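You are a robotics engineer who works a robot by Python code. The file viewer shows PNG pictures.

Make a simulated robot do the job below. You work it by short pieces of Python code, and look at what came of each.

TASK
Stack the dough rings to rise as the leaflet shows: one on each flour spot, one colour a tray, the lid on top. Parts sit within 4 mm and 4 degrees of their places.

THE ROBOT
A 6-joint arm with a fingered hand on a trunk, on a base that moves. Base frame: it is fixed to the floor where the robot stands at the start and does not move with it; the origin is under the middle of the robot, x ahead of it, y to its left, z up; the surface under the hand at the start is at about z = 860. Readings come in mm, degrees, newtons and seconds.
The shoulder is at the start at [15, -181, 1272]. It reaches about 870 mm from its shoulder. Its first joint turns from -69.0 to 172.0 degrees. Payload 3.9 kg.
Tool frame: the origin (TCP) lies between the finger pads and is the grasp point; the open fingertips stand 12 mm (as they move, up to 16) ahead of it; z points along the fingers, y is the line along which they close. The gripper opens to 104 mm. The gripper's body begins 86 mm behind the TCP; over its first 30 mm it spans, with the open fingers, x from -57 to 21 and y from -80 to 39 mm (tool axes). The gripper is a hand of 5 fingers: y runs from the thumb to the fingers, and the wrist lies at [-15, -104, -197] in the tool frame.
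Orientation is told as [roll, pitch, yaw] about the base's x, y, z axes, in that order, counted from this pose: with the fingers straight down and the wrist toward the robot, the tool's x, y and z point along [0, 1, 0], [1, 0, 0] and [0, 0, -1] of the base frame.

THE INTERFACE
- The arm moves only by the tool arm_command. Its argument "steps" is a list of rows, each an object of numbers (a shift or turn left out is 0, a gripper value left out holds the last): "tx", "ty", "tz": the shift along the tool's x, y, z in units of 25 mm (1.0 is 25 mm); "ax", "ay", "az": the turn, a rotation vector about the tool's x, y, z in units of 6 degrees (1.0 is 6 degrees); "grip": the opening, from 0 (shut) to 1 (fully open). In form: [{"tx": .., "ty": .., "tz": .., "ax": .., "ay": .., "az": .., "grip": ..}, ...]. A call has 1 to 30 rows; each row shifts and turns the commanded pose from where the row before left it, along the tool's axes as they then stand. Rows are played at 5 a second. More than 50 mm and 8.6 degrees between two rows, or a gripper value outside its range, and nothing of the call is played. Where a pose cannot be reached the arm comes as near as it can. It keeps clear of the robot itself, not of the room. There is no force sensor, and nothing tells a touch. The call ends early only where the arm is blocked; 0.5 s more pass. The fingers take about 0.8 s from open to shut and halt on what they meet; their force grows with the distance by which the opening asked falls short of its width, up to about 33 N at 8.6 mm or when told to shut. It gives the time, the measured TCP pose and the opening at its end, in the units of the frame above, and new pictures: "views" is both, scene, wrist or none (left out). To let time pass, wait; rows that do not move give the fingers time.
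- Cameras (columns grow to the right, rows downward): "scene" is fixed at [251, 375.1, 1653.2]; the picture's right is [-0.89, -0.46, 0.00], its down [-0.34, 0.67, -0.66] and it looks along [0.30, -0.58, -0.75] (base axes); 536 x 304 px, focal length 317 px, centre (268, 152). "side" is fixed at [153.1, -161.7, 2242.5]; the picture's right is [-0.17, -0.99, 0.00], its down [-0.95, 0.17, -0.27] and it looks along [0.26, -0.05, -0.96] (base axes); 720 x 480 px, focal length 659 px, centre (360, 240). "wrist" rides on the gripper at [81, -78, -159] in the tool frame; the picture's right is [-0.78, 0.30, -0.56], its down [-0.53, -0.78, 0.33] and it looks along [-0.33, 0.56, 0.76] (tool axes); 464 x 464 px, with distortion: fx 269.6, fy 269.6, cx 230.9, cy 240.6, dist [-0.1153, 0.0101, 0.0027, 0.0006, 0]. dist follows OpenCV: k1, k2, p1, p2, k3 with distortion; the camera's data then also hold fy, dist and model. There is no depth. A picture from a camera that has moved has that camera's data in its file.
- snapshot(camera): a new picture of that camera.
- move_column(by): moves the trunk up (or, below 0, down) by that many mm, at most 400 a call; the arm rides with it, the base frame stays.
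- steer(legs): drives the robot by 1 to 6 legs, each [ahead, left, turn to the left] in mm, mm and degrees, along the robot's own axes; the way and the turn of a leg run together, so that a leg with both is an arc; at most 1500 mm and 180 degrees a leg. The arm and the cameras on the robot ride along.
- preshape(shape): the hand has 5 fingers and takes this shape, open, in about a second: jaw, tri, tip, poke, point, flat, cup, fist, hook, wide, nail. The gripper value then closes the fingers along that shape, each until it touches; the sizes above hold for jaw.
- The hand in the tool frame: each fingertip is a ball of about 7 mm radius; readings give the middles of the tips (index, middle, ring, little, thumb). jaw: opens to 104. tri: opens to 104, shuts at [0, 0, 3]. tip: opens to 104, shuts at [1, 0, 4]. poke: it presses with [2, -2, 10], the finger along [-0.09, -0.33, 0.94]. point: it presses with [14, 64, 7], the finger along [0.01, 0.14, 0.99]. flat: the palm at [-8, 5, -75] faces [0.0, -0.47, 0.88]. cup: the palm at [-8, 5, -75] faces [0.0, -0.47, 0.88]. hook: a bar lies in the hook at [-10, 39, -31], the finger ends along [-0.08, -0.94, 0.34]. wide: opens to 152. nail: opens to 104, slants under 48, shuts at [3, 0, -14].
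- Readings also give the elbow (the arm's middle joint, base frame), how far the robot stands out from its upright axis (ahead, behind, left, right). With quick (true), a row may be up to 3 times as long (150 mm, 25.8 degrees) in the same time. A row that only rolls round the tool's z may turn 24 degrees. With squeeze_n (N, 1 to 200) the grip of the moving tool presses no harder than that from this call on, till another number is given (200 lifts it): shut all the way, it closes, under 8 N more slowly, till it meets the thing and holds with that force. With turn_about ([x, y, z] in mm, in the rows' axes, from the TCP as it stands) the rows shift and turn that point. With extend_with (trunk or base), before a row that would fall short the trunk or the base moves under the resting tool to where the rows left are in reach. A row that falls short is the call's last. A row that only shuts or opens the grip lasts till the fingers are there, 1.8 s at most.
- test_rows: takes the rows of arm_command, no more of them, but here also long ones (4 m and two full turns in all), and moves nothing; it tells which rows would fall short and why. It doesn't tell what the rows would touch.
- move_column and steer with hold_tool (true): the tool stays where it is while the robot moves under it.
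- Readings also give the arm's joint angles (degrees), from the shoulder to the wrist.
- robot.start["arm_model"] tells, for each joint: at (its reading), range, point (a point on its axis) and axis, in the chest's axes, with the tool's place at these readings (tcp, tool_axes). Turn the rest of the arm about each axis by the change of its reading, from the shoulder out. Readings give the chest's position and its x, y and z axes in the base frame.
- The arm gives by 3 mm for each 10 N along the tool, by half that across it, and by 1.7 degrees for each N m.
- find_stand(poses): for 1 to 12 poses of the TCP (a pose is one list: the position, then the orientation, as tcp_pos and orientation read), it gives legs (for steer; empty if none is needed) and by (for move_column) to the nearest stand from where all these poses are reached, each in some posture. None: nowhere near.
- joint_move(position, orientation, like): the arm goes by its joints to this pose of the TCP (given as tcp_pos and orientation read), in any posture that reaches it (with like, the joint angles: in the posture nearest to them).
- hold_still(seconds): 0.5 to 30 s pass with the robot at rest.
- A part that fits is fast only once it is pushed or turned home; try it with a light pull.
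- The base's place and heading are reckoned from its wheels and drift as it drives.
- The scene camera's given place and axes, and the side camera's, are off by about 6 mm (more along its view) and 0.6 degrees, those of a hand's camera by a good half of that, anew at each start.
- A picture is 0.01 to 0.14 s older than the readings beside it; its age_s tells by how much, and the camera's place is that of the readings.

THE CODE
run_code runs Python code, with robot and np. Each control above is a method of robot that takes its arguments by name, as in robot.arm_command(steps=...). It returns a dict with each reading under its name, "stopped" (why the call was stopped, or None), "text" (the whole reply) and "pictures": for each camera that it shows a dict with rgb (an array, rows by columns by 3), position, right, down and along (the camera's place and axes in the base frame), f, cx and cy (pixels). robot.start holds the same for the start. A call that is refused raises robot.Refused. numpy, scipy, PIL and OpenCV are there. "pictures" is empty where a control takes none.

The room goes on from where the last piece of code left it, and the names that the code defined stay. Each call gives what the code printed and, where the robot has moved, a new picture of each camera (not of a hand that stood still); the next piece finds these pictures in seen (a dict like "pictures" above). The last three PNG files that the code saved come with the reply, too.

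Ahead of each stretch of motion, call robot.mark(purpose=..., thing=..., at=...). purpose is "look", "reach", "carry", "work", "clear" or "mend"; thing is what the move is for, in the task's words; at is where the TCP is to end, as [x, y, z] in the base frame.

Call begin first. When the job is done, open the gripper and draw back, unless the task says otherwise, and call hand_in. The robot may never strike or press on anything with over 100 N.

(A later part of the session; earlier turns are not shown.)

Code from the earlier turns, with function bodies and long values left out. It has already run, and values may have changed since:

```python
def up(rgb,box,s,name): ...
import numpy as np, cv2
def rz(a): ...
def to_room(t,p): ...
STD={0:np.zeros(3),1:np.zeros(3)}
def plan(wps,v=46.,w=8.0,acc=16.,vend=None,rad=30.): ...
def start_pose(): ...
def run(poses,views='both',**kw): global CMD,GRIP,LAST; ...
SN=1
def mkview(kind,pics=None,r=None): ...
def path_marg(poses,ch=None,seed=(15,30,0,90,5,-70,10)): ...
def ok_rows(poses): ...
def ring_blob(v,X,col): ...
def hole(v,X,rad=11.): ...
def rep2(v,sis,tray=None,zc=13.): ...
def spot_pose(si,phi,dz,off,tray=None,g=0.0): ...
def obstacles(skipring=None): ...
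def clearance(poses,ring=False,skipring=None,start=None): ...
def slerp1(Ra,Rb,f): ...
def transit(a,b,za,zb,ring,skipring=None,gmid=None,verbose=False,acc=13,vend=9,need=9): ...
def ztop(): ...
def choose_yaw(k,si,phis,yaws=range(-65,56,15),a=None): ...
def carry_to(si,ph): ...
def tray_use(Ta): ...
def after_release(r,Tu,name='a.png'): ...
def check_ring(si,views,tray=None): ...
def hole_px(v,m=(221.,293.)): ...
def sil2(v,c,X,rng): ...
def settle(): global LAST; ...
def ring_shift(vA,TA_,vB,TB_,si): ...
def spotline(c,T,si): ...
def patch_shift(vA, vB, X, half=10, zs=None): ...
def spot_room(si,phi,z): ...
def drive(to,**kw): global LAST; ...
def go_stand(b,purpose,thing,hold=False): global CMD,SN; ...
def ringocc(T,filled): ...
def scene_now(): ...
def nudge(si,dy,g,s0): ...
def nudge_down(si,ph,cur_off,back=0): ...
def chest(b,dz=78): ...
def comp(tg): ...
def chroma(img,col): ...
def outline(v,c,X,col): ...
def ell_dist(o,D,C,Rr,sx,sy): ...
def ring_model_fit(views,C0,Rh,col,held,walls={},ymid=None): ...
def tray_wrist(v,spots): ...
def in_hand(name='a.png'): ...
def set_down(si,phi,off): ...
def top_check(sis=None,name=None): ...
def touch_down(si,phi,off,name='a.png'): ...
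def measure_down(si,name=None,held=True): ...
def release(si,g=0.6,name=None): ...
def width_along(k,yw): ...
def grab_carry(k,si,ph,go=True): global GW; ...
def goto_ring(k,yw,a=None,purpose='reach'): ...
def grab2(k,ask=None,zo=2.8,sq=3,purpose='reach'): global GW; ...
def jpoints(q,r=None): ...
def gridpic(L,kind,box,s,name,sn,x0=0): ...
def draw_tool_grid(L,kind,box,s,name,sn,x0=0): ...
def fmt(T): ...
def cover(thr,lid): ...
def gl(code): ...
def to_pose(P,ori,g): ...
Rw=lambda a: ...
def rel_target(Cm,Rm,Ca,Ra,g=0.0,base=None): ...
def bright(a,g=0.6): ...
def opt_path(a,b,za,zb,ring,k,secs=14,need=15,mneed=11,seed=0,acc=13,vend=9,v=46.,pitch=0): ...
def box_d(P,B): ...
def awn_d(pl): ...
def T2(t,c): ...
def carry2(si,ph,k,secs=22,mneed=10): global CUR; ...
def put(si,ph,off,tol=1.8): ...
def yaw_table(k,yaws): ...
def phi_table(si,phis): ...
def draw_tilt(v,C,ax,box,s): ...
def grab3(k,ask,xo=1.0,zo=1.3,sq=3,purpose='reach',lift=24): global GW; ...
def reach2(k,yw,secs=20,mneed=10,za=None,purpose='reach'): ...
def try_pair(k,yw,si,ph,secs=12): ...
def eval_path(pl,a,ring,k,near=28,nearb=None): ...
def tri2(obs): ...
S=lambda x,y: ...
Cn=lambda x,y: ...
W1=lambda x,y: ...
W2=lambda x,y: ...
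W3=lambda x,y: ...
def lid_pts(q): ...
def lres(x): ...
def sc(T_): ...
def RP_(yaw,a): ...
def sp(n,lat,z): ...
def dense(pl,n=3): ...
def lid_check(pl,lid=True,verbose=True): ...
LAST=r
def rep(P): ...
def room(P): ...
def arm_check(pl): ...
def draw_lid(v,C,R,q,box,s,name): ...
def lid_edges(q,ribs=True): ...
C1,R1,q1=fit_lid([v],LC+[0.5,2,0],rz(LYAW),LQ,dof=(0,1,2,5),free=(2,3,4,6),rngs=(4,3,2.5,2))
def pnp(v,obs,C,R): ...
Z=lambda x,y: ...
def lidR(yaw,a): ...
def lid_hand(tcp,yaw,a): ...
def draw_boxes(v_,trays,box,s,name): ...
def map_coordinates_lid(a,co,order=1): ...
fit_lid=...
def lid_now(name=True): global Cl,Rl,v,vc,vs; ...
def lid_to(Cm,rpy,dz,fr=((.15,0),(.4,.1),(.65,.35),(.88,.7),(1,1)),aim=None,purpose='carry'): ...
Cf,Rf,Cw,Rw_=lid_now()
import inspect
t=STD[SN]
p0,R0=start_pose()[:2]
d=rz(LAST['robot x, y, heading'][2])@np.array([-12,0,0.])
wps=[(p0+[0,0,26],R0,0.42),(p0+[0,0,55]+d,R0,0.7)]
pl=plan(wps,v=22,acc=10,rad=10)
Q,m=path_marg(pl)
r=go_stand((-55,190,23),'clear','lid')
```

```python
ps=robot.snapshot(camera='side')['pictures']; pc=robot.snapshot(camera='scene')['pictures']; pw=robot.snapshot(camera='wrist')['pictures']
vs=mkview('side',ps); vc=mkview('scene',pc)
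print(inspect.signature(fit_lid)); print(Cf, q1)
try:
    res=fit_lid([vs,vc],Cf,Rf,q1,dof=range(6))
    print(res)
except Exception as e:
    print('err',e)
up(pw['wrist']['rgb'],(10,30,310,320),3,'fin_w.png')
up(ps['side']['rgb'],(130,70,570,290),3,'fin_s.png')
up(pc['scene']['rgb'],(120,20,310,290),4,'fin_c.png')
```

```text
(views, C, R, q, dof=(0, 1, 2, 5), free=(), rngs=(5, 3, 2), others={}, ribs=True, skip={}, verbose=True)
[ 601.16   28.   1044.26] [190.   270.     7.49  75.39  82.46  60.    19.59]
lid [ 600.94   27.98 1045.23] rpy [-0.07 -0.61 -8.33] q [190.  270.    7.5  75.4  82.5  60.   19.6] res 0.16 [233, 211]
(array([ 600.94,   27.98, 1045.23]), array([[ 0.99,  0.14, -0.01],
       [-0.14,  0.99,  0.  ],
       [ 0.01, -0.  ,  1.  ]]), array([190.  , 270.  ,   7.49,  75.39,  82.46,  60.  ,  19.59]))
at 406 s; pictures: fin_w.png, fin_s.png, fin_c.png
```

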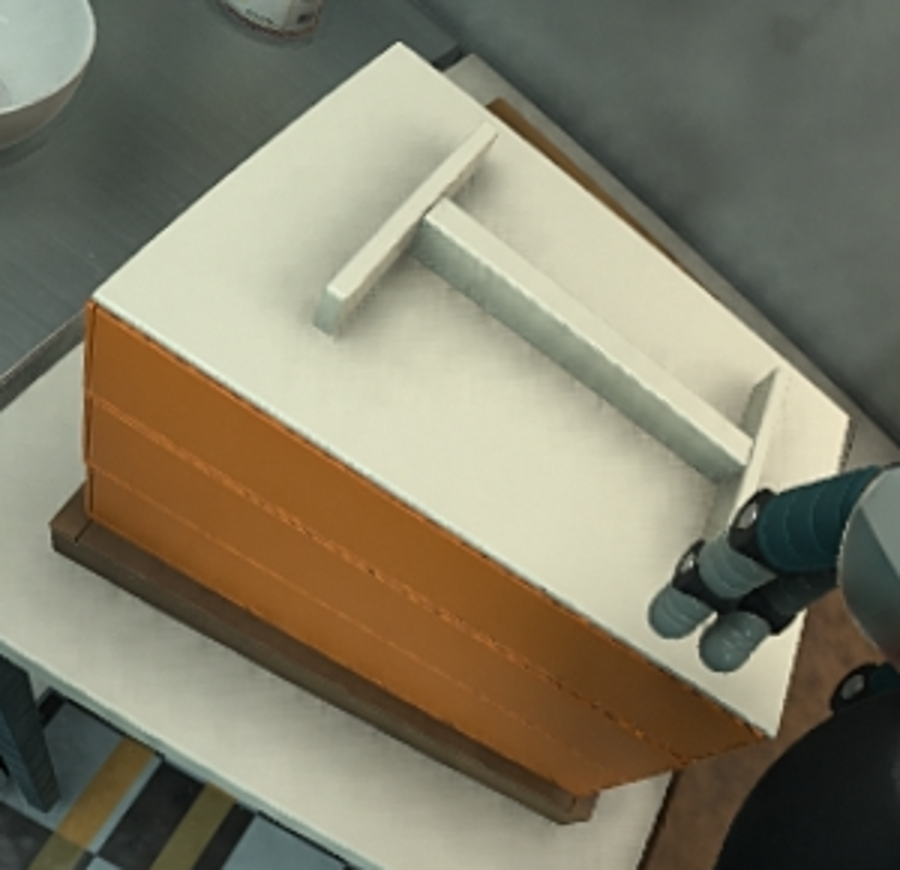

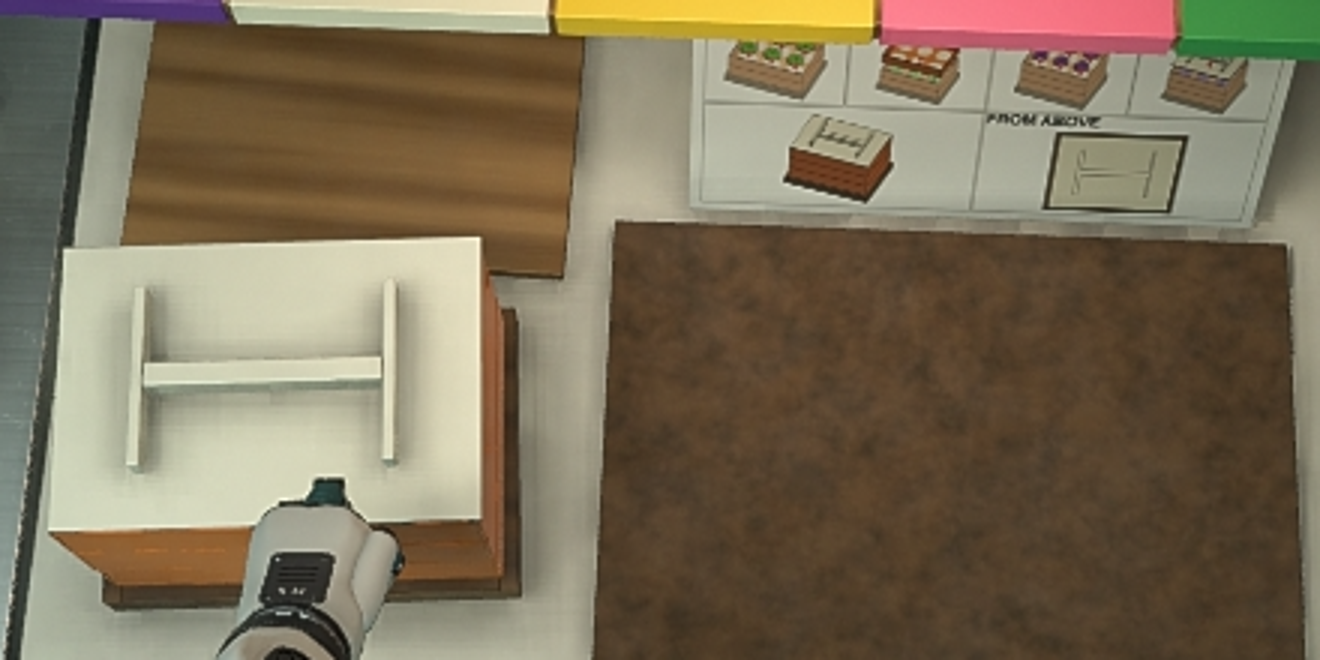

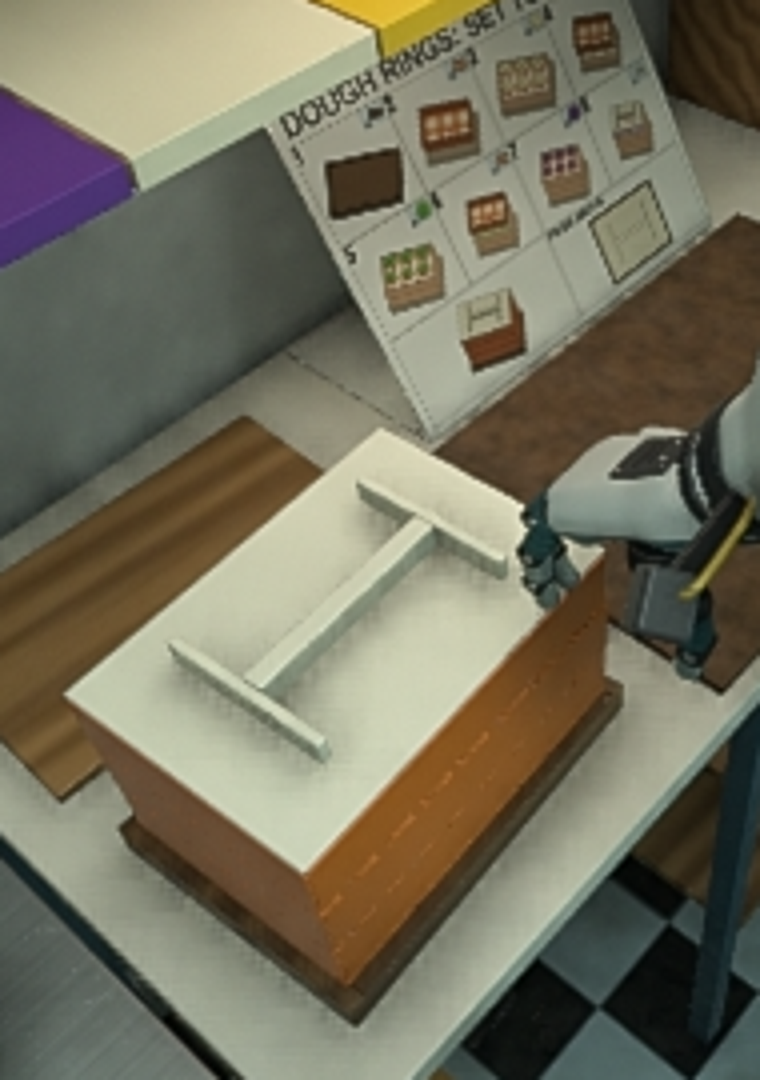

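Request:
hand_in()

```text
Handed in.
```

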